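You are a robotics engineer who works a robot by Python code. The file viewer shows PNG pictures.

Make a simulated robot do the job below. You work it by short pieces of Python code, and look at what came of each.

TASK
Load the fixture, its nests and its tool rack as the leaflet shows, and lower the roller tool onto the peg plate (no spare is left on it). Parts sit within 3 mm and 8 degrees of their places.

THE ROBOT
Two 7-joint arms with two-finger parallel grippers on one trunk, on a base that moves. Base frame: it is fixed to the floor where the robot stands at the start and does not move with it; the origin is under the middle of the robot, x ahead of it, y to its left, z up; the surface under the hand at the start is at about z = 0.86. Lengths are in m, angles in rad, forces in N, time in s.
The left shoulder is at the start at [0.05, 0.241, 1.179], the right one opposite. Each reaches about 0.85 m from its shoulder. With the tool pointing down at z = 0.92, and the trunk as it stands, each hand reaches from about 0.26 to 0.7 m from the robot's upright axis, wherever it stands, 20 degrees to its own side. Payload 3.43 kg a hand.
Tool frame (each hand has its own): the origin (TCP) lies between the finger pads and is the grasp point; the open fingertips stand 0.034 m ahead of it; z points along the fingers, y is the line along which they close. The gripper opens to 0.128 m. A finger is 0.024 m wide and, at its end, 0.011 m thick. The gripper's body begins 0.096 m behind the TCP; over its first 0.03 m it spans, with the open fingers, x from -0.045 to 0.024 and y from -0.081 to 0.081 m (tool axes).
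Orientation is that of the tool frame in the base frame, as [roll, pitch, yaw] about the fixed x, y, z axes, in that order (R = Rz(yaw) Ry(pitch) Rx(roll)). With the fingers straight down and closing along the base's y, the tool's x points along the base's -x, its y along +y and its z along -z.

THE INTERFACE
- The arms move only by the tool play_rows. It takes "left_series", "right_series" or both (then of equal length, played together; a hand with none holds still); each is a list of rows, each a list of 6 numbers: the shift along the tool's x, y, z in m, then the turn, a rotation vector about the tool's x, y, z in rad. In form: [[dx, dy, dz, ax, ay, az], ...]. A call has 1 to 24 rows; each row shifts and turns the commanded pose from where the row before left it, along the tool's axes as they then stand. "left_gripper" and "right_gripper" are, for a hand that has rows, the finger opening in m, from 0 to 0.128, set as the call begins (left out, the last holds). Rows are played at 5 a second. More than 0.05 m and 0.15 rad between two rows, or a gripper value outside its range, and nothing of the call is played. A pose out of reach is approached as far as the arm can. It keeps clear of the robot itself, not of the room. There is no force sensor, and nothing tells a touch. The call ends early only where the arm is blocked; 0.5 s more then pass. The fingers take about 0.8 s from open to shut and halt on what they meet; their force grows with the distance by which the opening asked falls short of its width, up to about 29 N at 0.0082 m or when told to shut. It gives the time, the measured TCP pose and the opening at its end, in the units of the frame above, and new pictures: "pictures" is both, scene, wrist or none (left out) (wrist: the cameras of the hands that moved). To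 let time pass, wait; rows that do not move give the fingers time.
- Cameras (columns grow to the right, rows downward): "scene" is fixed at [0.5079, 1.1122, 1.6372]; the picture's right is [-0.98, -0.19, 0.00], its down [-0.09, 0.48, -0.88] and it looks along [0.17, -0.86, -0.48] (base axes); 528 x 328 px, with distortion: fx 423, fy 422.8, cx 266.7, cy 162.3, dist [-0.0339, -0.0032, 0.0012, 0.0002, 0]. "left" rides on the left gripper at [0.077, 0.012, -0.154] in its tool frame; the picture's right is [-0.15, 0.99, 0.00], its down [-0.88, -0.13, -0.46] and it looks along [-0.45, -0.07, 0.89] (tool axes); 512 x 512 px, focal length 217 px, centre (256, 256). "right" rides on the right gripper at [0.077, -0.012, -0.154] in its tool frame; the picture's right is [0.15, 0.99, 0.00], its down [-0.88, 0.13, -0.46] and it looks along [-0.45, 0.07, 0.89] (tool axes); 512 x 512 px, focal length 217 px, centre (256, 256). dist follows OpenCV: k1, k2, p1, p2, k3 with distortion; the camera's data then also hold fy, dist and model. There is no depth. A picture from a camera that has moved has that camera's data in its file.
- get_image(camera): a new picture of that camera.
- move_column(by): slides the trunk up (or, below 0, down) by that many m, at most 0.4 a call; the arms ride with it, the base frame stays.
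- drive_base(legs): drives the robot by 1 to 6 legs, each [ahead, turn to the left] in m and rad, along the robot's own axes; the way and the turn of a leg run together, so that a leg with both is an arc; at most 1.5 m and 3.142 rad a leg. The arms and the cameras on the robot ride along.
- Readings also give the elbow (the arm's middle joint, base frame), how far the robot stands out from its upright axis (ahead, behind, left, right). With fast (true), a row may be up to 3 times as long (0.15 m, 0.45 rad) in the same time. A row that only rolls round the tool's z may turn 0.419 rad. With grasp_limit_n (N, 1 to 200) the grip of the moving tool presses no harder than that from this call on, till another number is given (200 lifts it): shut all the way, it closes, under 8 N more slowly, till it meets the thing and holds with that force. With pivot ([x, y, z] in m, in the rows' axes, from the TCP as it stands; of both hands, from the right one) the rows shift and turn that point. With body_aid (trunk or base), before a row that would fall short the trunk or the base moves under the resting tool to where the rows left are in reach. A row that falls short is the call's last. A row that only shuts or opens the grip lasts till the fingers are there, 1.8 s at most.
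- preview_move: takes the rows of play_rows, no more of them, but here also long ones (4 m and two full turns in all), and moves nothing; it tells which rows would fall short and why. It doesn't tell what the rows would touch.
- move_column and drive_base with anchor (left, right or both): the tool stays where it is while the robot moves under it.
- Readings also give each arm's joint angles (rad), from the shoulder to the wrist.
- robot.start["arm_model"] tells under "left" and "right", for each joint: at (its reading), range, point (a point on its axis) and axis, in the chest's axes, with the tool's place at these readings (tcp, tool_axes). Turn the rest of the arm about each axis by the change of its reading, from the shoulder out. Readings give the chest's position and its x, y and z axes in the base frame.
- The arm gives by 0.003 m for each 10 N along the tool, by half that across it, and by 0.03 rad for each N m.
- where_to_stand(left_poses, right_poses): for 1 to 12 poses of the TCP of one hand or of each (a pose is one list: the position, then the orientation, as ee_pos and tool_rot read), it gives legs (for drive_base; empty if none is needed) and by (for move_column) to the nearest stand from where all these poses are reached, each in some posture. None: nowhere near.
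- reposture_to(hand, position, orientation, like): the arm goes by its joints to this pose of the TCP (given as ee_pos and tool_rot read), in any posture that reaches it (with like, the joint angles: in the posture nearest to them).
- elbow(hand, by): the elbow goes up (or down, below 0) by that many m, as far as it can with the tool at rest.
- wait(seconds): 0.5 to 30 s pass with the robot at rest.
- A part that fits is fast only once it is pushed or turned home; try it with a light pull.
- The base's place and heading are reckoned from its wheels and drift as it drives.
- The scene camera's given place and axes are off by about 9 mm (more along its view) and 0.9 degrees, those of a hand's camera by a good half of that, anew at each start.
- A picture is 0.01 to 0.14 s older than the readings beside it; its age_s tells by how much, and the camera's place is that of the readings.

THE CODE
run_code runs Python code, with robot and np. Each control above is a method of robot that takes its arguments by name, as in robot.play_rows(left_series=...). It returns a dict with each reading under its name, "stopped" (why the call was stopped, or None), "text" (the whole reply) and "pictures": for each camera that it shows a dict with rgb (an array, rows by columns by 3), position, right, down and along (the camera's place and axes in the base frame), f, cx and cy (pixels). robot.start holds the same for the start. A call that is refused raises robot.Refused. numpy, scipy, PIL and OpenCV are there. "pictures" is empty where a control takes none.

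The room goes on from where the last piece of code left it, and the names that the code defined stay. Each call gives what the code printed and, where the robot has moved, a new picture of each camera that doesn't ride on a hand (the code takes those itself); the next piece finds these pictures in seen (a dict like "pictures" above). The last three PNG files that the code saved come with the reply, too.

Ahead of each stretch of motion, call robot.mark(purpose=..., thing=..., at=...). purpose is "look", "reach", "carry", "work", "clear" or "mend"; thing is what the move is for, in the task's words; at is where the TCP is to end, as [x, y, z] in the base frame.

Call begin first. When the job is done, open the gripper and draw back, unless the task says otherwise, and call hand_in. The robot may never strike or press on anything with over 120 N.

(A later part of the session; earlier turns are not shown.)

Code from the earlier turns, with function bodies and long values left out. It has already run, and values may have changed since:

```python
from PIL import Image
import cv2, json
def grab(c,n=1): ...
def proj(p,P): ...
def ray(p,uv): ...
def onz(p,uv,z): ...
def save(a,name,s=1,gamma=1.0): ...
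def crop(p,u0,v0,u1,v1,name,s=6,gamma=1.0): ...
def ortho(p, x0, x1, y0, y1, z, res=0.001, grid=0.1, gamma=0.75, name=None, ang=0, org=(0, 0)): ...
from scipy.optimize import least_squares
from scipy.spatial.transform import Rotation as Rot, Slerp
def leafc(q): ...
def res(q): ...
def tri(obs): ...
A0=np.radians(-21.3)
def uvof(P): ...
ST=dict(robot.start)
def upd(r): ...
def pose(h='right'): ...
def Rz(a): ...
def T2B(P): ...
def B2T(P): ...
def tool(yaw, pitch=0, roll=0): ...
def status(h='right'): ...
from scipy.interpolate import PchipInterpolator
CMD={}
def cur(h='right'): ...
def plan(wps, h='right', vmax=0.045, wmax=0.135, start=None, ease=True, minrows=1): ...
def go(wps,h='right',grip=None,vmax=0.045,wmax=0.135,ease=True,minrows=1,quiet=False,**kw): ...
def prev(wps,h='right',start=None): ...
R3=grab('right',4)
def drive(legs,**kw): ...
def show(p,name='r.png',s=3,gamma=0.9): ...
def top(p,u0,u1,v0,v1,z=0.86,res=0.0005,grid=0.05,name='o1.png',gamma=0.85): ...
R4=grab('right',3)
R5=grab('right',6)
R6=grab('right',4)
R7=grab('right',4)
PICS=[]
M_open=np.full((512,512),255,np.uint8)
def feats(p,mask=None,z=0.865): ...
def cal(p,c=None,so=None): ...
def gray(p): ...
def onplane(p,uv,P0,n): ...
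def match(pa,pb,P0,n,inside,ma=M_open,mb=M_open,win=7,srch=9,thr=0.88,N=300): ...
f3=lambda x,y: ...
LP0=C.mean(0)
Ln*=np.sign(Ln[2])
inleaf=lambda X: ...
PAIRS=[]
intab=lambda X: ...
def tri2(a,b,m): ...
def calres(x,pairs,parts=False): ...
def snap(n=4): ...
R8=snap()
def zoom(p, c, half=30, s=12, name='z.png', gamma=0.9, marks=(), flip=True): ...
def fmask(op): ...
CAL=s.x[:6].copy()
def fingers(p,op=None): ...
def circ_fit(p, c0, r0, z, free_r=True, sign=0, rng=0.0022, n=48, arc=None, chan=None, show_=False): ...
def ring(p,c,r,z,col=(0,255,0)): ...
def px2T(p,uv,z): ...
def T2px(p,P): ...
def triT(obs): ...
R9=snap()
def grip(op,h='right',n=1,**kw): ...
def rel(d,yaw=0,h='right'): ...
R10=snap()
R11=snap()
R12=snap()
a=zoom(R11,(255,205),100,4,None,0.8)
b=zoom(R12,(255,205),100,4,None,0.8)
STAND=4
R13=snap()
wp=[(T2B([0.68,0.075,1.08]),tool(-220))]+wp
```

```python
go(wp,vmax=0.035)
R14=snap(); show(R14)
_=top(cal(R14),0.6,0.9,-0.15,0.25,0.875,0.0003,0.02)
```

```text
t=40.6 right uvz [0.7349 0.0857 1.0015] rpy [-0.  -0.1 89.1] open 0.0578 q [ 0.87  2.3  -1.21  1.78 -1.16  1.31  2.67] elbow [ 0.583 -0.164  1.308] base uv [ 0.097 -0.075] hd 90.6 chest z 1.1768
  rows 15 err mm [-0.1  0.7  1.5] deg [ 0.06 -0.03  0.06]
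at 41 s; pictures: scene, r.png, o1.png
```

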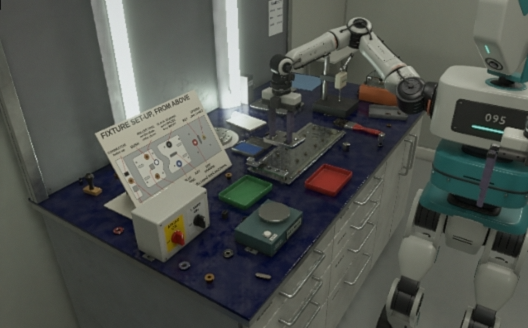

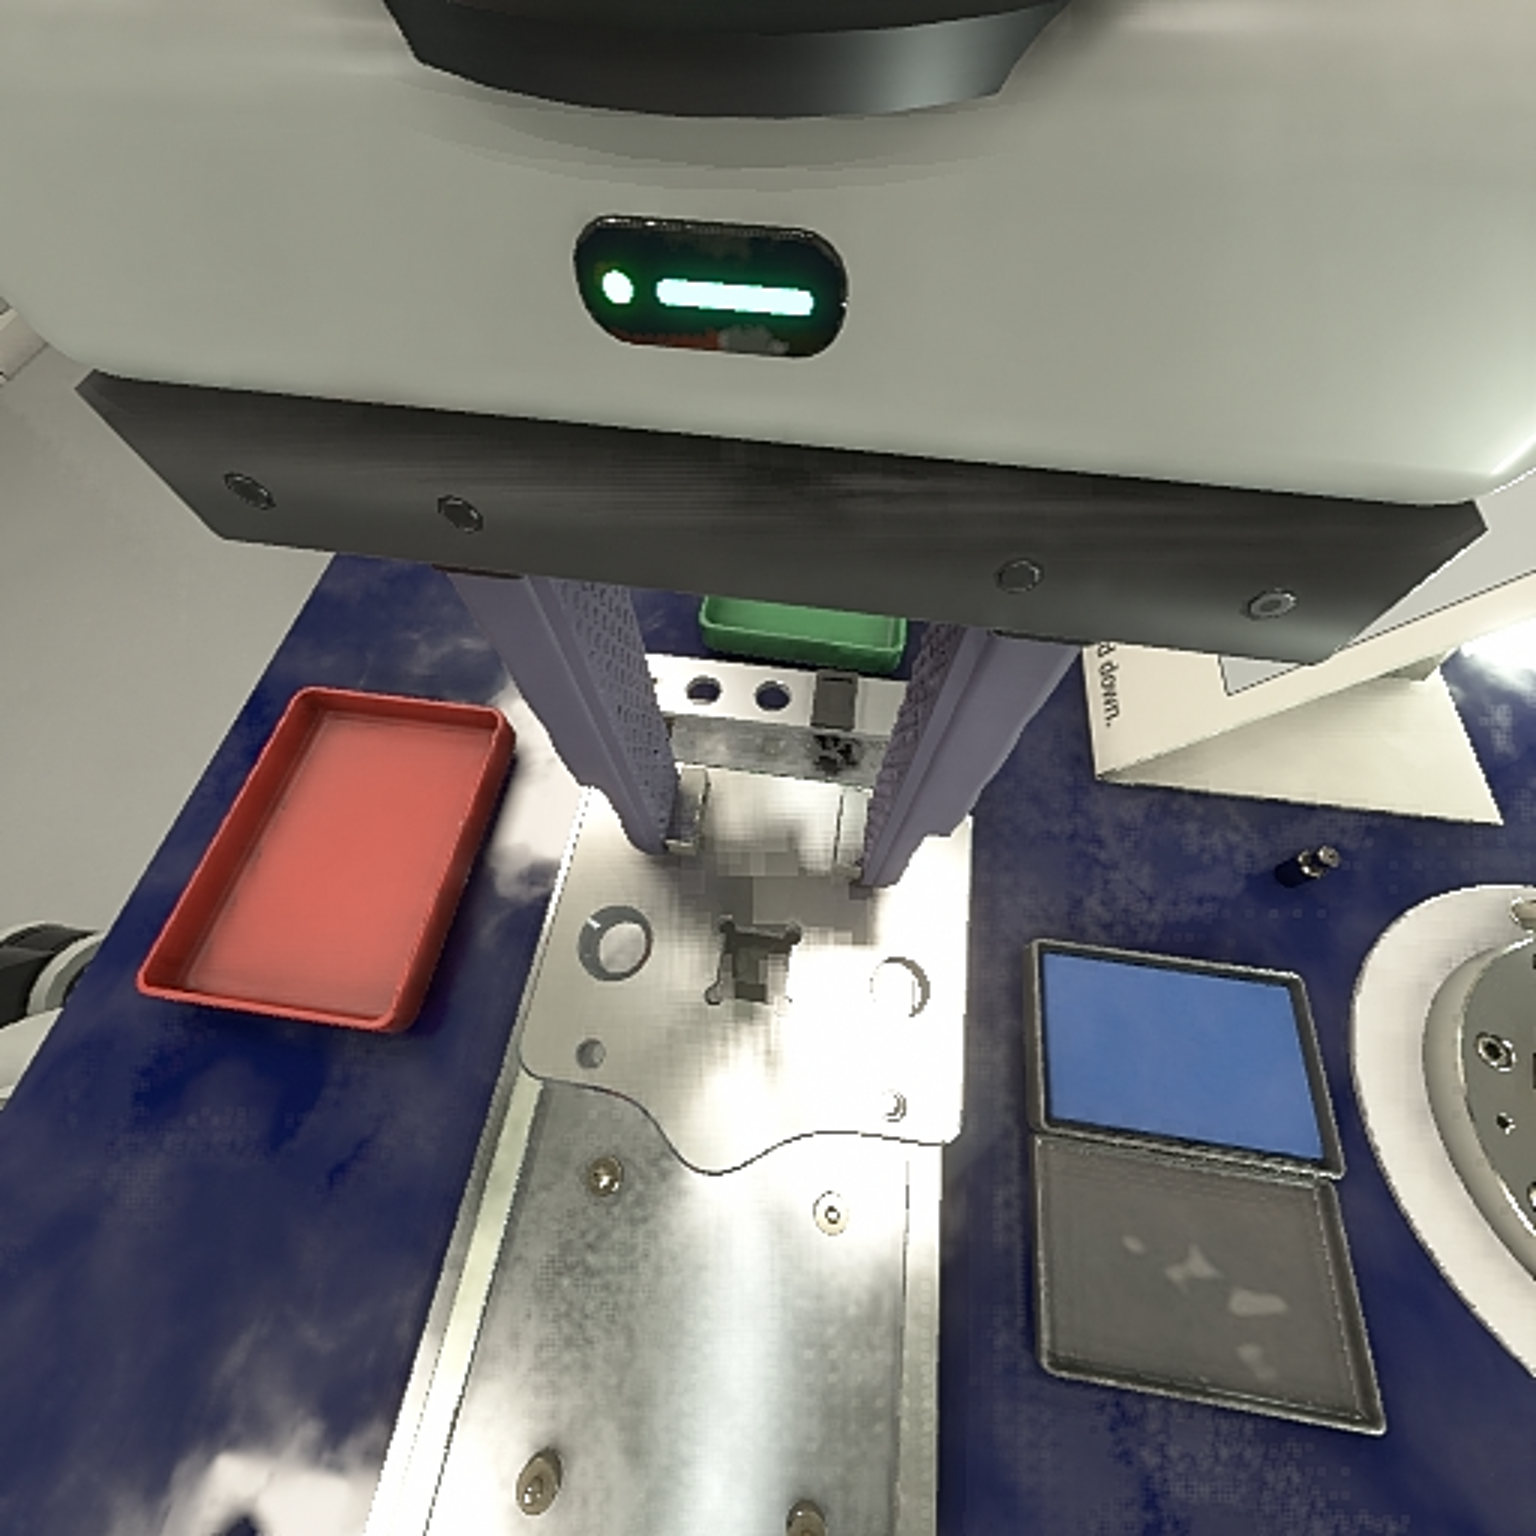

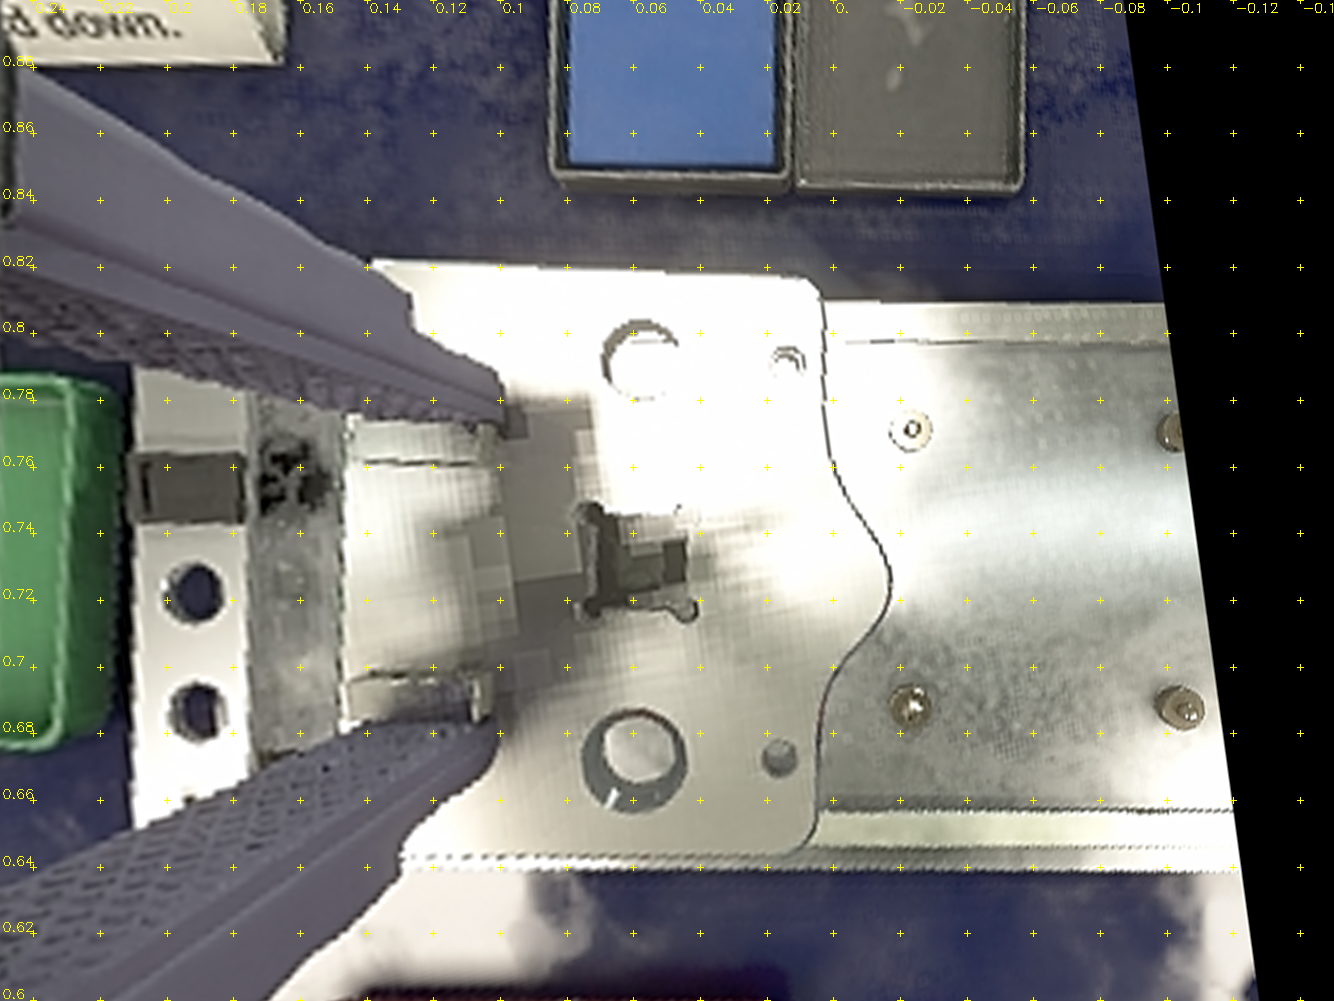

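```python
for p,s_ in PICS: p['stand']=s_
C0=np.array([0.73,-0.04,0.])
SD={0:np.zeros(4),1:np.zeros(4),2:np.zeros(4),3:np.array([0,-0.005,0,0]),4:np.array([-0.003,0.019,0,0])}  # du,dv,dth,dz
def standRT(k,sd=None):
    d=SD[k] if sd is None else sd
    R=Rz(A0+d[2]); t=Rz(A0)@(C0+np.array([d[0],d[1],d[3]]))-R@C0
    return R,t
def T2B(P,k=None):
    R,t=standRT(STAND if k is None else k); return np.asarray(P,float)@R.T+t
def B2T(P,k=None):
    R,t=standRT(STAND if k is None else k); return (np.asarray(P,float)-t)@R
def dB(d): return standRT(STAND)[0]@np.asarray(d,float)
def dT(d): return np.asarray(d,float)@standRT(STAND)[0]
def toolW(yaw,pitch=0,roll=0):
    a=np.radians(yaw); t=np.radians(pitch); f=np.array([np.cos(a),np.sin(a),0]); k=np.array([0,0,1.])
    z=np.sin(t)*f-np.cos(t)*k; x=-np.cos(t)*f-np.sin(t)*k
    return np.stack([x,np.cross(z,x),z],1)@Rot.from_euler('z',np.radians(roll)).as_matrix()
def tool(yaw,pitch=0,roll=0): return standRT(STAND)[0]@toolW(yaw,pitch,roll)
def W(u,v,z,yaw=0,pitch=0): return (T2B([u,v,z]),tool(yaw,pitch))
def rel(d,yaw=0,h='right'):
    p,R=cur(h); return (p+dB(d),Rz(np.radians(yaw))@R)
def camW(p,c=None,sd=None,pc=None):
    q=cal(p,c); R,t=standRT(p['stand'],sd)
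    pos=(q['position']-t)@R; Rc=R.T@np.stack([q['right'],q['down'],q['along']],1)
    pc=p.get('pc') if pc is None else pc
    if pc is not None: pos=pos+pc[:3]; Rc=Rot.from_rotvec(pc[3:]).as_matrix()@Rc
    q=dict(q); q.update(position=pos,right=Rc[:,0],down=Rc[:,1],along=Rc[:,2]); return q
def px2T(p,uv,z): return onz(camW(p),np.array(uv,float),z)
def T2px(p,P): return proj(camW(p),P)
def triT(obs): return tri([(camW(p),uv) for p,uv in obs])
def ring(p,c,r,z,col=(0,255,0)):
    th=np.linspace(0,2*np.pi,50); return (T2px(p,np.stack([c[0]+r*np.cos(th),c[1]+r*np.sin(th),np.full(50,z)],1)),col)
def top(p,u0,u1,v0,v1,z=0.86,res=0.0005,grid=0.05,name='o1.png',gamma=0.85): return ortho(camW(p),u0,u1,v0,v1,z,res,grid,gamma,name)
def tcpW(p=None):
    t,R=pose() if p is None else p['tcp']; k=STAND if p is None else p['stand']
    return B2T(t,k), standRT(k)[0].T@R
def ypr(Rw):
    z=Rw[:,2]; y=Rw[:,1]; yaw=np.degrees(np.arctan2(-y[0],y[1])); f=np.array([np.cos(np.radians(yaw)),np.sin(np.radians(yaw)),0])
    return np.round([yaw,np.degrees(np.arctan2(z@f,-z[2])),np.degrees(np.arcsin(y[2]))],2)
def status(h='right'):
    p,R=pose(h); b=ST['robot x, y, heading']
    print(f"t={ST['time']} uvz",B2T(p).round(4),'yaw,pitch,side',ypr(standRT(STAND)[0].T@R),'open',ST[h+'_opening'],'q',np.round(ST[h+'_joint angles'],2),'elbow',B2T(ST[h+'_elbow']).round(2),'base',B2T([b[0],b[1],0])[:2].round(3),round(np.degrees(b[2]-A0-SD[STAND][2]),1))
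def go(wps,h='right',grip=None,vmax=0.045,wmax=0.135,ease=True,minrows=1,quiet=False,**kw):
    rows,ps=plan(wps,h,vmax,wmax,ease=ease,minrows=minrows)
    nc=int(np.ceil(len(rows)/24)); per=int(np.ceil(len(rows)/nc))
    for i in range(0,len(rows),per):
        a={h+'_series':rows[i:i+per]}
        if grip is not None and i==0: a[h+'_gripper']=grip
        r=upd(robot.play_rows(**a,**kw))
        tgt=ps[min(i+per,len(rows))-1]
        p,R=pose(h); e=np.linalg.norm(p-tgt[0]); ea=Rot.from_matrix(R.T@tgt[1]).magnitude()
        if r['stopped'] or e>0.008 or ea>0.05:
            print('!! off target',(dT(p-tgt[0])*1000).round(1),ea,r['text'][:400]); CMD.pop(h,None); status(h); return False
        CMD[h]=tgt
    if not quiet: status(h); print('  rows',len(rows),'err mm',(dT(p-tgt[0])*1000).round(1),'deg',np.degrees(dT(Rot.from_matrix(R@tgt[1].T).as_rotvec())).round(2))
    return True
def drive(legs,**kw):
    global STAND
    r=upd(robot.drive_base(legs=legs,**kw)); CMD.clear(); SD[STAND+1]=SD[STAND].copy(); STAND+=1; status(); return r
from scipy.ndimage import gaussian_filter1d
def circ_fit(p,c0,r0,z,free_r=True,sign=0,rng=0.0022,n=48,arc=None,chan=None,cam=None):
    q=camW(p) if cam is None else cam; img=np.asarray(p['rgb'],np.float32) if chan is None else chan(np.asarray(p['rgb'],np.float32))[...,None].astype(np.float32)
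    c=np.array(c0[:2],float); r=r0
    th=np.linspace(0,2*np.pi,n,endpoint=False) if arc is None else np.radians(np.linspace(arc[0],arc[1],n))
    D=np.stack([np.cos(th),np.sin(th)],1)
    for it in range(4):
        g=rng*(1 if it<2 else 0.6); t=np.linspace(-g,g,31)
        P=c+D[:,None,:]*(r+t)[None,:,None]; P=np.concatenate([P,np.full(P.shape[:2]+(1,),z)],-1)
        uv=proj(q,P).astype(np.float32)
        a=cv2.remap(img,uv[...,0],uv[...,1],cv2.INTER_LINEAR).reshape(n,31,-1)
        d=gaussian_filter1d(a,0.0005/(t[1]-t[0]),axis=1,order=1,mode='nearest')
        e=np.linalg.norm(d,axis=2) if sign==0 else sign*d.mean(2)
        k=e.argmax(1); w=np.clip(e.max(1),0,None); w=np.minimum(w/(np.median(w)+1e-9),1.0)*((k>0)&(k<30))
        E=c+D*(r+t[k])[:,None]
        f=lambda x:np.r_[w*(np.linalg.norm(E-x[:2],axis=1)-(x[2] if free_r else r0)),0.01*(x-np.r_[c0[:2],r0])]
        s_=least_squares(f,np.r_[c,r],loss='cauchy',f_scale=0.0003,x_scale=0.001); c=s_.x[:2]; r=s_.x[2] if free_r else r0
    return c,r,np.median(abs(s_.fun))
def tiles(p,pts,half=0.016,z=None,n=160,marks=None,gamma=1.0):
    q=camW(p); out=[]
    for i,P in enumerate(pts):
        im=ortho(q,P[0]-half,P[0]+half-1e-9,P[1]-half,P[1]+half-1e-9,P[2],2*half/n,0,gamma)[:n,:n].copy()
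        cv2.drawMarker(im,(n//2,n//2),(255,0,255),cv2.MARKER_CROSS,7,1)
        if marks is not None and marks[i] is not None:
            c,r=marks[i]; cv2.circle(im,(int((P[1]+half-c[1])/(2*half)*n*16),int((P[0]+half-c[0])/(2*half)*n*16)),int(r/(2*half)*n*16),(0,255,0),1,cv2.LINE_AA,4)
        out.append(im)
    return np.hstack(out)
FX={}
for i,(u,v) in enumerate([(0.776,0.099),(0.775,0.018),(0.774,-0.043),(0.772,-0.124),(0.769,-0.183),(0.767,-0.263)]): FX[f'f{i}']=[np.array([u-0.002,v-0.001,0.876]),0.0065,1]
for i,(u,v) in enumerate([(0.694,0.101),(0.692,0.020),(0.691,-0.042),(0.689,-0.123),(0.685,-0.181),(0.684,-0.262)]): FX[f'n{i}']=[np.array([u-0.002,v-0.001,0.876]),0.0065,1]
FX['big']=[np.array([0.724,-0.191,0.874]),0.014,0]; FX['sh']=[np.array([0.723,-0.247,0.874]),0.006,1]
FX['r1']=[np.array([0.729,0.157,0.90]),0.008,1]; FX['r2']=[np.array([0.697,0.158,0.90]),0.008,1]
names=list(FX)
rowsim=[tiles(p,[FX[k][0] for k in names],n=100) for p in (R4,R5,R6,R13,R14)]
Image.fromarray(np.vstack(rowsim)).save('z.png')
```

```text
at 41 s; pictures: z.png
```

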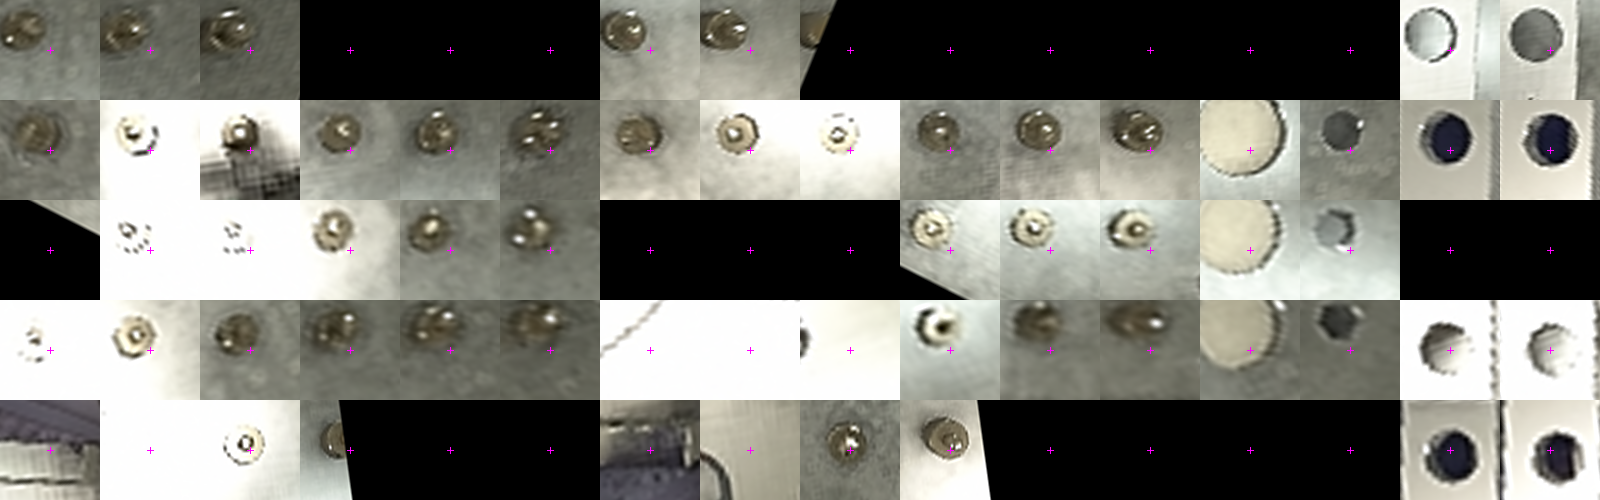

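```python
for i,(p,s_) in enumerate(PICS): p['id']=i
OBS=[]  # (pic, name, uv, weight)
init={ 'R4':(R4,(0.007,0.008),['f0','f1','f2','n0','n1','r1','r2']),
 'R5':(R5,(0.005,0.004),names),
 'R6':(R6,(0.007,0.006),['f1','f2','f3','f4','f5','n3','n4','n5','big','sh']),
 'R13':(R13,(0.006,0.005),['f1','f2','f3','f4','f5','n3','n4','n5','big','sh','r1','r2']),
 'R14':(R14,(0.002,0.001),['f2','n2','n3','r1','r2'])}
ims=[]
for key,(p,off,ns) in init.items():
    mk=[];pts=[]
    for k in names:
        P,r,_=FX[k]; o=np.array(off)
        if k[0]=='r': o={'R4':np.array([0.005,0.005]),'R5':np.array([0.0035,0.0]),'R13':np.array([0.0,0.001]),'R14':np.array([-0.002,0.0])}.get(key,o)
        if key=='R13' and k in('n3','n4','n5','big','sh'): o=np.array([0.008,0.004])
        pts.append(P+[*o,0])
        if k in ns:
            c,rr,e=circ_fit(p,P[:2]+o,r,P[2],rng=0.002); mk.append((c,rr)); OBS.append((p,k,T2px(p,[*c,P[2]]),1.0))
        else: mk.append(None)
    ims.append(tiles(p,pts,n=100,half=0.016,marks=mk))
Image.fromarray(np.vstack(ims)).save('z.png')
def match(pa,pb,P0,n,inside,ma=M_open,mb=M_open,win=7,srch=9,thr=0.88,N=300):
    a,b=camW(pa),camW(pb)
    U,V=np.meshgrid(np.arange(512.),np.arange(512.)); X=onplane(a,np.stack([U,V],-1),P0,n)
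    uv=proj(b,X).astype(np.float32)
    ga=cv2.GaussianBlur(gray(a),(0,0),0.7); gb=cv2.remap(cv2.GaussianBlur(gray(b),(0,0),0.7),uv[...,0],uv[...,1],cv2.INTER_CUBIC)
    m=(cv2.remap(mb,uv[...,0],uv[...,1],cv2.INTER_NEAREST)>0)&(ma>0)&inside(X)&(((X-b['position'])@b['along'])>0)&(((X-a['position'])@a['along'])>0)
    m=cv2.erode(m.astype(np.uint8),np.ones((2*win+3,2*win+3),np.uint8),borderValue=0)
    c=cv2.goodFeaturesToTrack(ga,N,0.002,7,mask=m,blockSize=7)
    out=[]
    if c is None: return np.zeros((0,4))
    for x,y in c[:,0].astype(int):
        r=win+srch
        if min(x,y)<r or max(x,y)>511-r: continue
        s=cv2.matchTemplate(gb[y-r:y+r+1,x-r:x+r+1],ga[y-win:y+win+1,x-win:x+win+1],cv2.TM_CCOEFF_NORMED)
        j,i=np.unravel_index(s.argmax(),s.shape)
        if s[j,i]<thr or i in(0,2*srch) or j in (0,2*srch): continue
        w=s[j-1:j+2,i-1:i+2]; g=np.array([w[1,2]-w[1,0],w[2,1]-w[0,1]])/2
        Hh=np.array([[w[1,2]+w[1,0]-2*w[1,1],(w[2,2]+w[0,0]-w[0,2]-w[2,0])/4],[0,w[2,1]+w[0,1]-2*w[1,1]]]);Hh[1,0]=Hh[0,1]
        if np.linalg.eigvalsh(Hh).max()>-0.012: continue
        d=-np.linalg.solve(Hh,g)
        if abs(d).max()>1: continue
        q=np.array([x+i-srch+d[0],y+j-srch+d[1]])
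        out.append(np.r_[x,y,proj(b,onplane(a,q,P0,n))])
    return np.array(out).reshape(-1,4)
M_pl=fmask(0.058); cv2.fillPoly(M_pl,[np.int32([[182,260],[182,122],[275,112],[345,150],[318,265]])],0)
intab=lambda X:(abs(X[...,0]-0.86)<0.41)&(abs(X[...,1]+0.12)<0.8)
ZN=np.array([0,0,1.])
for a,b,ma,mb in [(R14,R13,M_pl,M_pl),(R9,R8,fmask(0.072),fmask(0.09)),(R14,R5,M_pl,M_open),(R13,R5,M_pl,M_open),(R13,R4,M_pl,M_open),(R5,R4,M_open,M_open),(R13,R6,M_pl,M_open),(R14,R6,M_pl,M_open),(R12,R7,M_pl,M_open),(R12,R8,M_pl,fmask(0.09)),(R5,R3,M_open,M_open)]:
    m=match(a,b,np.array([0,0,0.87]),ZN,intab,ma,mb,thr=0.87); print(a['id'],b['id'],len(m))
    if len(m): PAIRS.append((a,b,m,'free'))
```

```text
14 13 9
9 8 50
14 5 24
13 5 55
13 4 31
5 4 31
13 6 63
14 6 18
12 7 17
12 8 12
5 3 25
at 41 s; pictures: z.png
```

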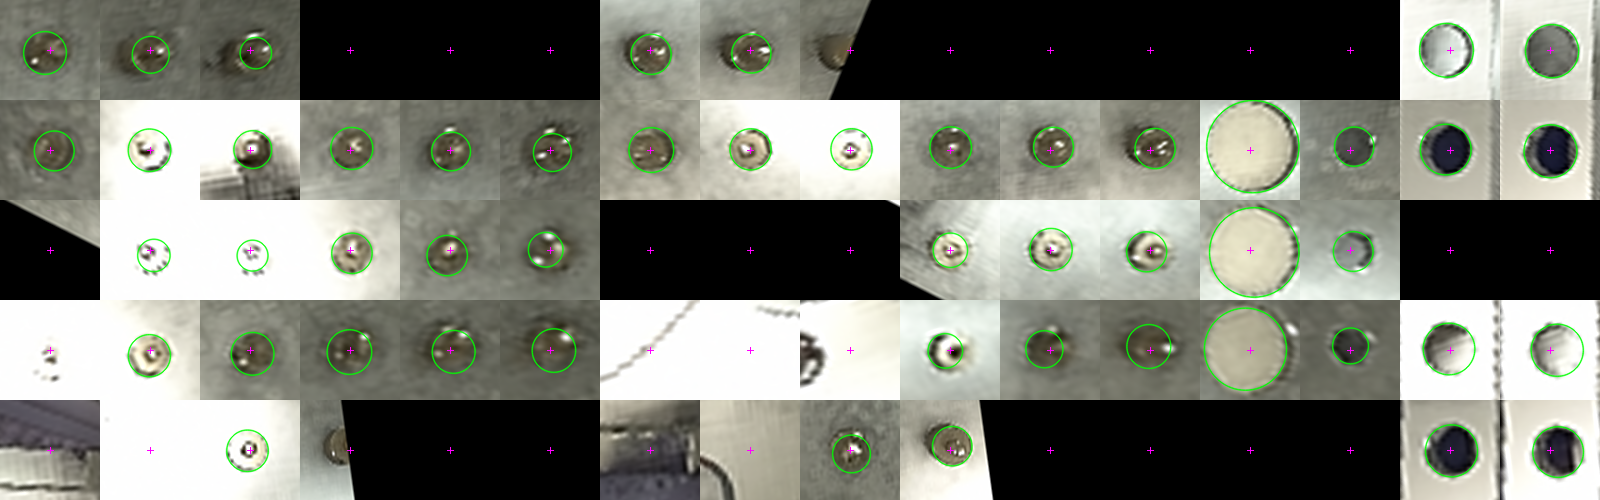

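```python
LP0w=LP0@Rz(A0); Lnw=Ln@Rz(A0)
TIPS=[(R8,[0.012,1,0.034],(306.3,229.5)),(R8,[-0.012,1,0.034],(300.5,252)),(R8,[0.012,-1,0.034],(206.5,215)),(R8,[-0.012,-1,0.034],(205.5,241))]
def BA(pics,stands,feats,pairs,obs,fit_cal=True,sp=0.0004,sr=0.0015,verbose=True):
    ids={p['id']:i for i,p in enumerate(pics)}
    x0=np.r_[CAL,np.zeros(3),np.concatenate([SD[k][:3] for k in stands]) if stands else [],np.concatenate([p.get('pc',np.zeros(6)) for p in pics]),np.concatenate([FX[k][0] for k in feats]) if feats else []]
    o1=9;o2=o1+3*len(stands);o3=o2+6*len(pics)
    def unpack(x):
        sd={k:np.r_[x[o1+3*i:o1+3*i+3],0] for i,k in enumerate(stands)}
        cams={p['id']:camW(p,x[:6],sd.get(p['stand']),x[o2+6*i:o2+6*i+6]) for i,p in enumerate(pics)}
        F={k:FX[k][0] for k in FX}; F.update({k:x[o3+3*i:o3+3*i+3] for i,k in enumerate(feats)})
        return sd,cams,F
    def f(x,parts=False):
        sd,cams,F=unpack(x); out=[]
        n=Rot.from_rotvec(np.cross(Lnw,[0,1,0])*x[7]+np.array([0,1,0])*x[8]).apply(Lnw)
        for a,b,m,k in pairs:
            a,b=cams[a['id']],cams[b['id']]
            if k=='leaf': r=(proj(b,onplane(a,m[:,:2],LP0w+Lnw*x[6],n))-m[:,2:]).ravel()*0.7
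            else:
                X=tri2(a,b,m); r=np.r_[(proj(a,X)-m[:,:2]).ravel(),(proj(b,X)-m[:,2:]).ravel()]
            out.append(r/0.25)
        out.append(np.concatenate([(proj(cams[p['id']],F[k])-uv)*w/0.35 for p,k,uv,w in obs]))
        t=[]
        for p,P,uv in TIPS:
            tt,R=p['tcp']; t.append(proj(cal(p,x[:6]),tt+R@np.array([P[0],P[1]*(p['open']/2+0.0004),P[2]]))-uv)
        out.append(np.concatenate(t)/0.6)
        if parts: return out
        pz=np.array([F[k][2] for k in F if k[0] in 'fn' and len(k)==2])
        pri=[x[:3]/0.005,x[3:6]/0.009,x[6:9]/0.1,(x[o2:o3].reshape(-1,6)/np.r_[[sp]*3,[sr]*3]).ravel(),(pz-pz.mean())/0.0002,(x[o1:o2]-x0[o1:o2])/0.05,(x[o3:]-x0[o3:])/0.02]
        if not fit_cal: pri.append((x[:6]-CAL)/1e-6)
        r=np.concatenate(out); r=np.sign(r)*np.sqrt(2*np.log1p(r*r/2))   # robust on image terms only
        return np.concatenate([r]+pri)
    s=least_squares(f,x0,x_scale=0.002,max_nfev=30)
    sd,cams,F=unpack(s.x)
    cov=np.linalg.inv(s.jac.T@s.jac); sg=np.sqrt(np.diag(cov))
    if verbose:
        print('cal',(s.x[:3]*1000).round(2),np.degrees(s.x[3:6]).round(2),'+-',(sg[:3]*1000).round(2),np.degrees(sg[3:6]).round(2))
        print('res',[round(float(np.median(abs(r))),2) for r in f(s.x,True)])
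        for k in sd: print('stand',k,(sd[k][:2]*1000).round(1),np.degrees(sd[k][2]).round(2))
        for i,p in enumerate(pics): pc=s.x[o2+6*i:o2+6*i+6]; print(p['id'],(pc[:3]*1000).round(2),np.degrees(pc[3:]).round(2))
    def apply():
        global CAL
        CAL=s.x[:6].copy(); SD.update(sd)
        for i,p in enumerate(pics): p['pc']=s.x[o2+6*i:o2+6*i+6].copy()
        for k in feats: FX[k][0]=F[k].copy()
    return apply,F
import time; t0=time.time()
used=sorted({q['id'] for a,b,m,k in PAIRS for q in(a,b)}|{p['id'] for p,*_ in OBS})
ap,F=BA([PICS[i][0] for i in used],[1,3,4],names,PAIRS,OBS); print(time.time()-t0)
for k in names: print(k,F[k].round(4))
```

```text
cal [0.35 3.52 1.94] [-0.27  0.33 -0.29] +- [0.32 0.34 0.6 ] [0.05 0.07 0.08]
res [0.34, 2.75, 0.71, 0.35, 0.21, 0.28, 0.22, 0.11, 0.12, 0.25, 0.31, 0.12, 0.39, 0.19, 0.55, 0.18, 0.24, 0.37, 0.59]
stand 1 [0.9 5. ] -0.25
stand 3 [ 0. -5.] 0.0
stand 4 [-7.5 20. ] 0.88
2 [-0.58 -0.19  0.32] [-0.06  0.02 -0.01]
3 [ 0.61 -0.06 -0.2 ] [ 0.09 -0.01  0.  ]
4 [-0.03  0.26  0.27] [-0.08 -0.   -0.05]
5 [-0.03 -0.02 -0.22] [ 0.02 -0.05 -0.03]
6 [-0.02  0.    0.07] [-0.03 -0.03  0.03]
7 [ 0.21  0.21 -0.13] [ 0.06 -0.04  0.06]
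8 [ 0.09 -0.68 -0.12] [-0.11  0.02  0.09]
9 [-0.3   0.02 -0.05] [ 0.01  0.02 -0.03]
12 [0.   0.45 0.29] [ 0.13 -0.08 -0.04]
13 [ 0.16 -0.26  0.21] [-0.09  0.05 -0.03]
14 [-0.16  0.26 -0.46] [ 0.03 -0.01  0.03]
17.86720633506775
f0 [0.7809 0.0995 0.8775]
f1 [0.7798 0.02   0.8775]
f2 [ 0.7789 -0.0413  0.8776]
f3 [ 0.7774 -0.1217  0.8775]
f4 [ 0.7738 -0.1799  0.8775]
f5 [ 0.7716 -0.2598  0.8775]
n0 [0.699  0.102  0.8775]
n1 [0.6975 0.0215 0.8776]
n2 [ 0.6964 -0.0404  0.8775]
n3 [ 0.6955 -0.1207  0.8776]
n4 [ 0.692  -0.1788  0.8775]
n5 [ 0.6904 -0.2589  0.8775]
big [ 0.7329 -0.1905  0.8685]
sh [ 0.7319 -0.2452  0.873 ]
r1 [0.7344 0.1572 0.9   ]
r2 [0.7021 0.1563 0.9002]
at 41 s; pictures: none, as the robot has not moved
```

```python
ap()
def contour_model(p,poly,z,rng=0.002,sign=0):
    # refine a rough closed/open contour (W coords, N x 2) to subpixel edges on plane z
    q=camW(p); img=np.asarray(p['rgb'],np.float32); P=np.array(poly,float)
    Tn=np.gradient(P,axis=0); Tn/=np.linalg.norm(Tn,axis=1,keepdims=True); N=np.stack([Tn[:,1],-Tn[:,0]],1)
    t=np.linspace(-rng,rng,41); Q=P[:,None]+N[:,None]*t[None,:,None]
    uv=proj(q,np.concatenate([Q,np.full(Q.shape[:2]+(1,),z)],-1)).astype(np.float32)
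    a=cv2.remap(img,uv[...,0],uv[...,1],cv2.INTER_LINEAR); d=gaussian_filter1d(a,0.0004/(t[1]-t[0]),axis=1,order=1,mode='nearest')
    e=np.linalg.norm(d,axis=2) if sign==0 else sign*d.mean(2)
    return P+N*t[e.argmax(1)][:,None],N
def edge_fit(cam,img,Pm,Nm,x0,free,rngs=(3,2,1.2,1.0),w=None,piv=None,sign=0):
    # Pm (N,3) model points, Nm (N,3) normals; pose x = (t, rotvec) about piv
    img=np.asarray(img,np.float32); x=np.array(x0,float); piv=Pm.mean(0) if piv is None else piv
    tf=lambda x,P:Rot.from_rotvec(x[3:]).apply(P-piv)+piv+x[:3]
    for rg in rngs:
        uv=proj(cam,tf(x,Pm)); tg=proj(cam,tf(x,Pm+np.cross([0,0,1.],Nm)*1e-4))-uv; n0=proj(cam,tf(x,Pm+Nm*1e-4))-uv
        n=np.stack([tg[:,1],-tg[:,0]],1); n/=np.linalg.norm(n,axis=1,keepdims=True); n*=np.sign((n*n0).sum(1))[:,None]
        t=np.linspace(-rg-1,rg+1,61); S=(uv[:,None]+n[:,None]*t[None,:,None]).astype(np.float32)
        a=cv2.remap(img,S[...,0],S[...,1],cv2.INTER_LINEAR); d=gaussian_filter1d(a,0.5/(t[1]-t[0]),axis=1,order=1,mode='nearest')
        e=(np.linalg.norm(d,axis=2) if np.all(sign==0) else np.reshape(sign,(-1,1))*d.mean(2))/(t[1]-t[0]); e[:,abs(t)>rg]=0
        k=e.argmax(1); ww=np.clip(e.max(1)/25,0,1)*(abs(t[k])<rg-0.1)*(1 if w is None else w); E=uv+n*t[k][:,None]
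        def f(y):
            xx=x.copy(); xx[free]=y; return ww*((proj(cam,tf(xx,Pm))-E)*n).sum(1)
        s_=least_squares(f,x[free],loss='cauchy',f_scale=0.3,x_scale=0.001); x[free]=s_.x
    return x,(lambda P:tf(x,P)),np.median(abs(s_.fun[ww>0.3])),(ww>0.3).mean()
ZP=0.8715
# plate model from R9 (lying flat)
holes=[];Pm=[];Nm=[]
for uv,r in [((315,160.5),0.0034),((212,143),0.0034),((305.5,198),0.0108),((209.7,182.7),0.0079)]:
    c,rr,e=circ_fit(R9,px2T(R9,uv,ZP),r,ZP,sign=1,rng=0.0015); holes.append([*c,rr])
    th=np.linspace(0,2*np.pi,int(rr*3000),endpoint=False); D=np.stack([np.cos(th),np.sin(th),0*th],1); Pm.append(np.r_[c,ZP]+D*rr); Nm.append(D)
holes=np.array(holes); print(holes.round(4))
g=(gray(R9)>88).astype(np.uint8); g=cv2.morphologyEx(g,cv2.MORPH_OPEN,np.ones((3,3),np.uint8))
rough=np.array([(317,238),(325,212),(333,185),(339.5,164),(339.3,157),(334,152.5),(322,150.5),(308,148.5),(299,144),(292,135),(286,126),(279,121),(272,120),(265,122),(255,127.5),(245,132.5),(233,134.3),(218,133.3),(204,130.7),(195,130.3),(190,132.5),(187.5,138),(187,160),(186.7,200),(186.3,228)])
Q=px2T(R9,rough,ZP)[:,:2]; s_=np.r_[0,np.cumsum(np.linalg.norm(np.diff(Q,axis=0),axis=1))]
Q=PchipInterpolator(s_,Q)(np.arange(0,s_[-1],0.002)); Q,N=contour_model(R9,Q,ZP,0.0015); Q=gaussian_filter1d(Q,0.7,axis=0,mode='nearest')
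Pm.append(np.c_[Q,np.full(len(Q),ZP)]); Nm.append(np.c_[N,np.zeros(len(N))])
Q=px2T(R9,np.linspace((272,255.6),(237,250.7),15),ZP)[:,:2]; Q,N=contour_model(R9,Q,ZP,0.0015); Pm.append(np.c_[Q,np.full(len(Q),ZP)]); Nm.append(np.c_[N,np.zeros(len(N))])
Pm=np.vstack(Pm);Nm=np.vstack(Nm)
H8=np.array([circ_fit(R8,px2T(R8,uv,ZP),0.0034,ZP,sign=1)[0] for uv in[(285.7,220),(223,210),(302,153.5),(229,140.5)]])
H8+= (holes[:2,:2]-H8[2:]).mean(0); PH=np.c_[H8,np.full(4,ZP)]; print(PH.round(4))
cam9=camW(R9); ims=[]
for p in (R10,R11,R12,R13,R14):
    x,tf,e,fr=edge_fit(cam9,p['rgb'],Pm,Nm,np.zeros(6),[0,1,2,3,4,5],rngs=(4,3,2,1.2,1),piv=tcpW(R9)[0]-[0,0,0.034])
    print(p['id'],(x[:3]*1000).round(2),np.degrees(x[3:]).round(2),e.round(2),fr.round(2))
    if p is R12 or p is R14: ims.append(zoom(p,(260,190),85,5,None,1.0,[(u,(0,255,0)) for u in proj(cam9,tf(Pm))[::2]]))
    if p is R12: tfB=tf
Image.fromarray(np.hstack(ims)).save('z.png')
```

```text
[[ 0.8595 -0.659   0.0037]
 [ 0.8591 -0.742   0.0033]
 [ 0.8897 -0.6589  0.0108]
 [ 0.8893 -0.742   0.008 ]]
[[ 0.9407 -0.6593  0.8715]
 [ 0.9402 -0.7426  0.8715]
 [ 0.8591 -0.659   0.8715]
 [ 0.8594 -0.742   0.8715]]
10 [-0.75  0.95  0.18] [0.57 0.56 0.1 ] 0.17 0.97
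11 [-0.76  1.08  0.78] [-0.63 -4.58  0.11] 0.19 0.98
12 [-0.98  0.08 -0.11] [ 4.45 -3.34  0.68] 0.26 0.77
13 [-0.54  1.26 -0.82] [ 0.24 -3.81  0.36] 0.18 0.85
14 [-0.51  1.21 -0.99] [-0.1  -3.56  0.33] 0.17 0.88
at 41 s; pictures: z.png
```

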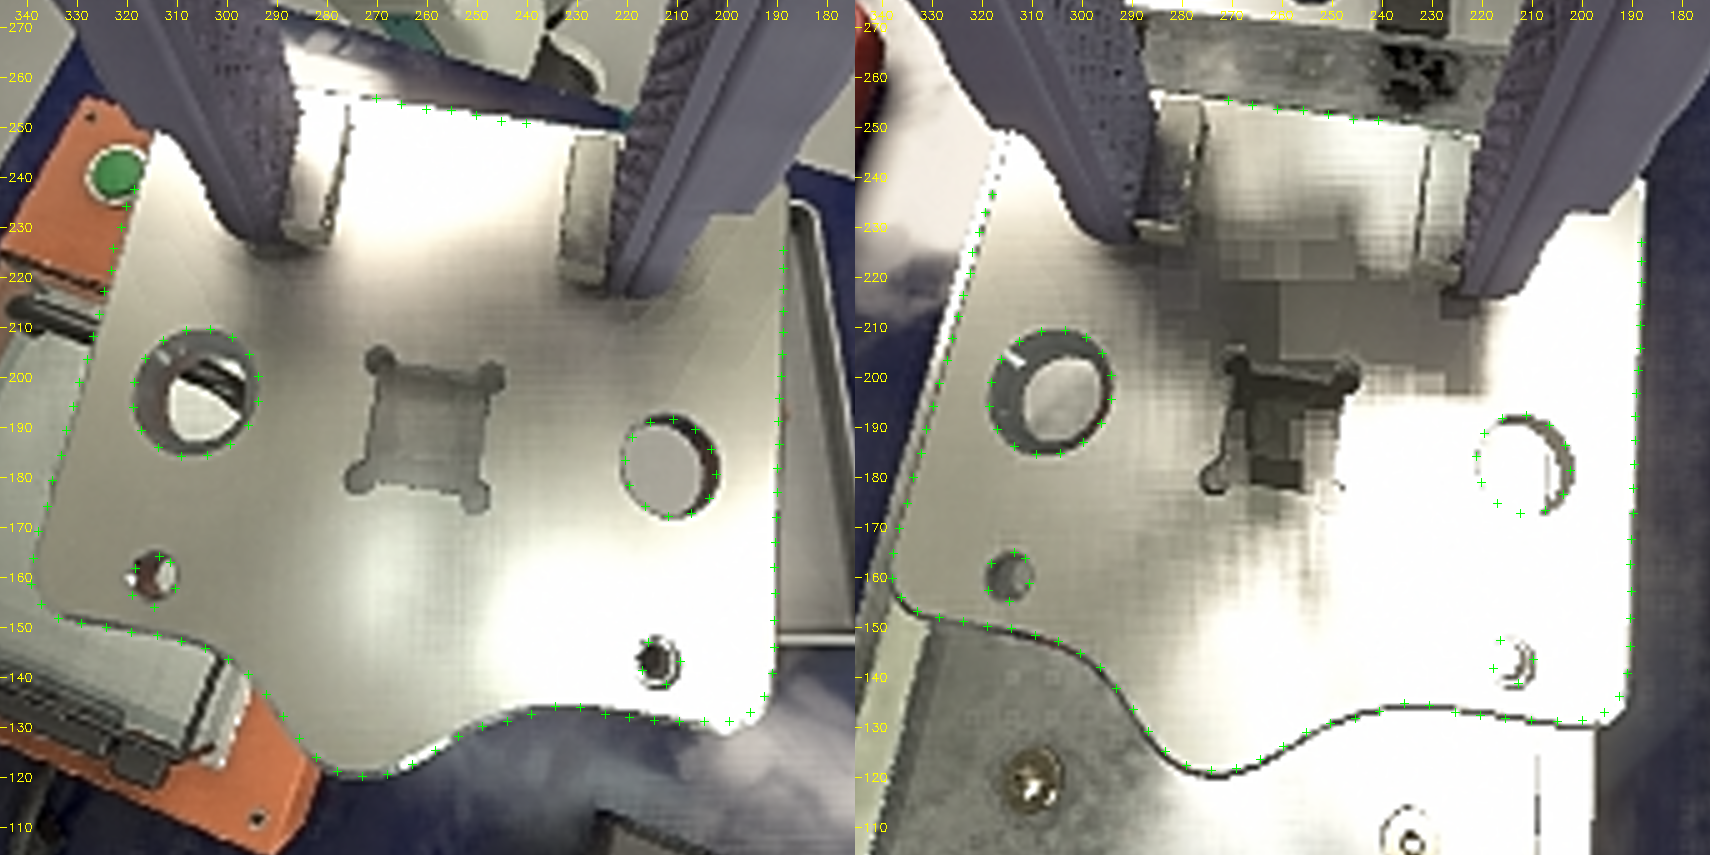

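```python
t9,Rt9=tcpW(R9)
x,tfB,e,fr=edge_fit(cam9,R11['rgb'],Pm,Nm,np.zeros(6),[0,1,2,4,5],rngs=(4,3,2,1.2,1),piv=t9-[0,0,0.034]); print((x[:3]*1000).round(2),np.degrees(x[3:]).round(2),e)
PHb=PH-[0,0,0.0115]
Ht=(tfB(PHb)-t9)@Rt9     # hole mouths (underside) in tool frame
print(Ht.round(4))
def kabsch(A,B):
    a,b=A.mean(0),B.mean(0); U,_,Vt=np.linalg.svd((B-b).T@(A-a)); R=U@np.diag([1,1,np.linalg.det(U@Vt)])@Vt; return b-R@a,R
pinsB=np.array([FX[k][0] for k in('n0','f0','n1','f1')])
tB,RB=kabsch(Ht,pinsB); print(tB.round(4),ypr(RB),((Ht@RB.T+tB-pinsB)*1000).round(1))
def WR(t,R): return (T2B(t),standRT(STAND)[0]@R)
robot.mark(purpose='carry',thing='peg plate',at=T2B(tB).tolist())
go([WR(tB+[0,0,0.045],RB),WR(tB+[0,0,0.013],RB)],vmax=0.025)
R15=snap()
_=zoom(R15,(260,150),125,5,'z.png',1.0,[ring(R15,FX[k][0],0.0065,FX[k][0][2]) for k in('n1','f1','n2','f2')]+[ring(R15,FX[k][0],0.0025,FX[k][0][2]+0.004,(255,0,0)) for k in('n1','f1','n2','f2')])
```

```text
[-0.71  0.87  0.64] [ 0.   -4.43  0.1 ] 0.19660120846980045
[[-0.0139  0.0389  0.0467]
 [-0.014  -0.0444  0.047 ]
 [ 0.0674  0.0387  0.053 ]
 [ 0.0665 -0.0443  0.0532]]
[0.7371 0.0911 0.9253] [88.63 -4.46 -0.17] [[-0.4  0.3  0. ]
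 [ 0.9  0.8 -0. ]
 [-0.6 -0.8 -0. ]
 [ 0.1 -0.4  0. ]]
t=42.1 uvz [0.7363 0.0905 0.9392] yaw,pitch,side [88.64 -4.18 -0.15] open 0.0578 q [ 0.78  2.15 -1.24  1.77 -1.25  1.23  2.79] elbow [ 0.61 -0.14  1.29] base [ 0.103 -0.085] 89.7
  rows 5 err mm [-0.9 -0.6  0.9] deg [0.27 0.02 0.02]
at 42 s; pictures: scene, z.png
```

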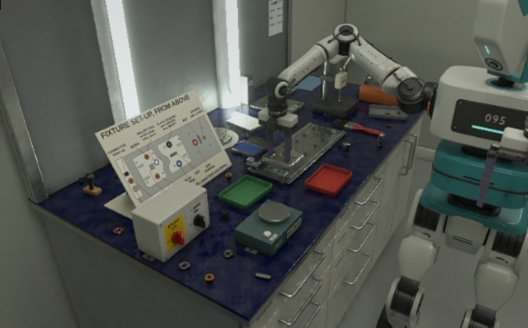

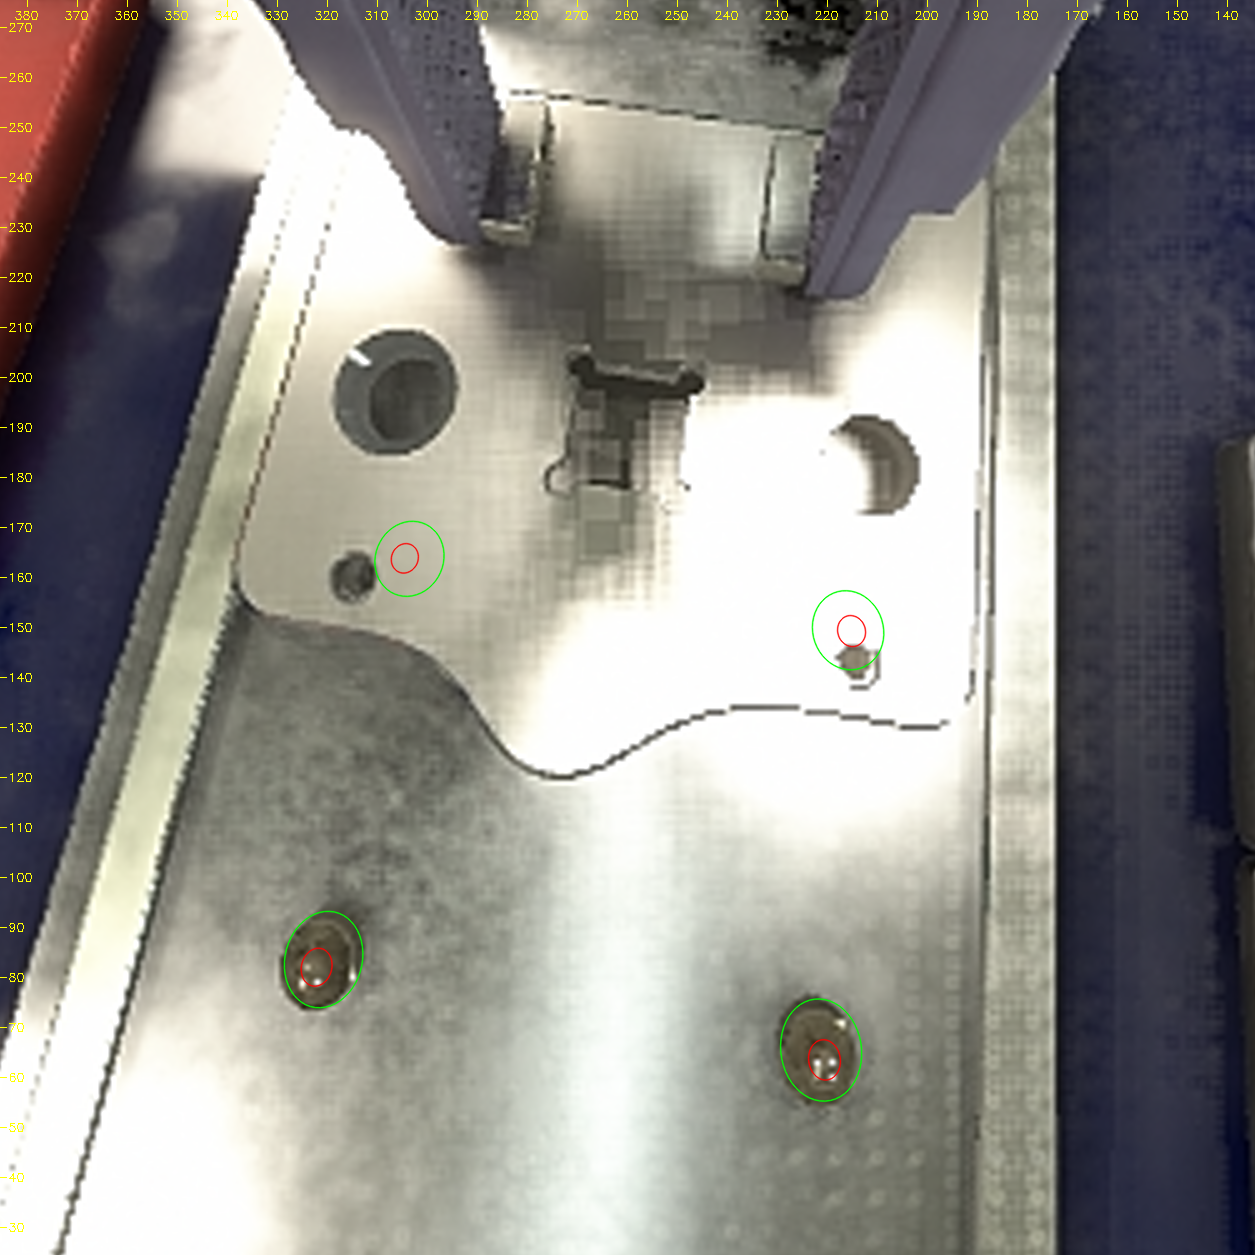

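```python
for k in('n2','f2'):
    c,rr,e=circ_fit(R15,FX[k][0],0.0063,FX[k][0][2],rng=0.0012); print(k,((c-FX[k][0][:2])*1000).round(2),round(rr,4))
t,R=tcpW(R15); d=(pinsB-(Ht@R.T+t)); print((d*1000).round(1)); dm=d.mean(0)
go([rel([dm[0]-0.0002,dm[1]-0.0002,-0.005]),rel([dm[0]-0.0002,dm[1]-0.0002,-0.0145])],vmax=0.005,ease=False)
R16=snap()
x,tf,e,fr=edge_fit(cam9,R16['rgb'],Pm,Nm,np.array([-0.0007,0.001,0,0,-0.07,0]),[0,1,2,4,5],rngs=(3,2,1.2,1),piv=t9-[0,0,0.034]); print((x[:3]*1000).round(2),np.degrees(x[3:]).round(2),e,fr)
t,R=tcpW(R16); print((((tf(PHb)-t9)@Rt9@R.T+t-pinsB)*1000).round(1))
_=zoom(R16,(260,150),125,5,'z.png',1.0,[ring(R16,FX[k][0],0.0065,FX[k][0][2]) for k in('n2','f2')]+[ring(R16,FX[k][0],0.0025,FX[k][0][2]+0.004,(255,0,0)) for k in('n1','f1')])
```

```text
n2 [-0.85 -0.82] 0.0062
f2 [-0.95 -0.25] 0.0067
[[  1.3   0.1 -14. ]
 [ -0.   -0.5 -13.9]
 [  1.4   1.2 -13.6]
 [  0.8   0.7 -13.5]]
!! off target [ 0.8 -2.  10.5] 0.006949463454507527 time: 42.9
left_ee_pos: [0.1251, 0.3293, 1.1385]
left_tool_rot: [-3.141, 0.002, -1.932]
left_opening: 0.1279
left_joint angles: [2.173, 0.447, -1.738, 1.606, 2.112, -1.656, 1.138]
left_elbow: [-0.1687, 0.2888, 1.3379]
right_ee_pos: [0.7191, -0.1629, 0.9343]
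right_tool_rot: [-3.14, -0.071, -1.952]
right_opening: 0.0578
right_joint angles: [0.78, 2.133, -1.26, 1.758, -1.253, 1.203, 2.784]
right_elbo
t=42.9 uvz [0.7386 0.0893 0.9343] yaw,pitch,side [88.58 -4.07 -0.09] open 0.0578 q [ 0.78  2.13 -1.26  1.76 -1.25  1.2   2.78] elbow [ 0.62 -0.14  1.29] base [ 0.104 -0.084] 89.8
[-0.55  1.24 -1.14] [ 0.   -3.64  0.24] 0.18325281223104842 0.8913043478260869
[[ 0.6 -1.4  7.1]
 [ 2.  -0.7  7. ]
 [ 0.6 -2.4  7.7]
 [ 1.2 -1.9  7.6]]
at 43 s; pictures: scene, z.png
```

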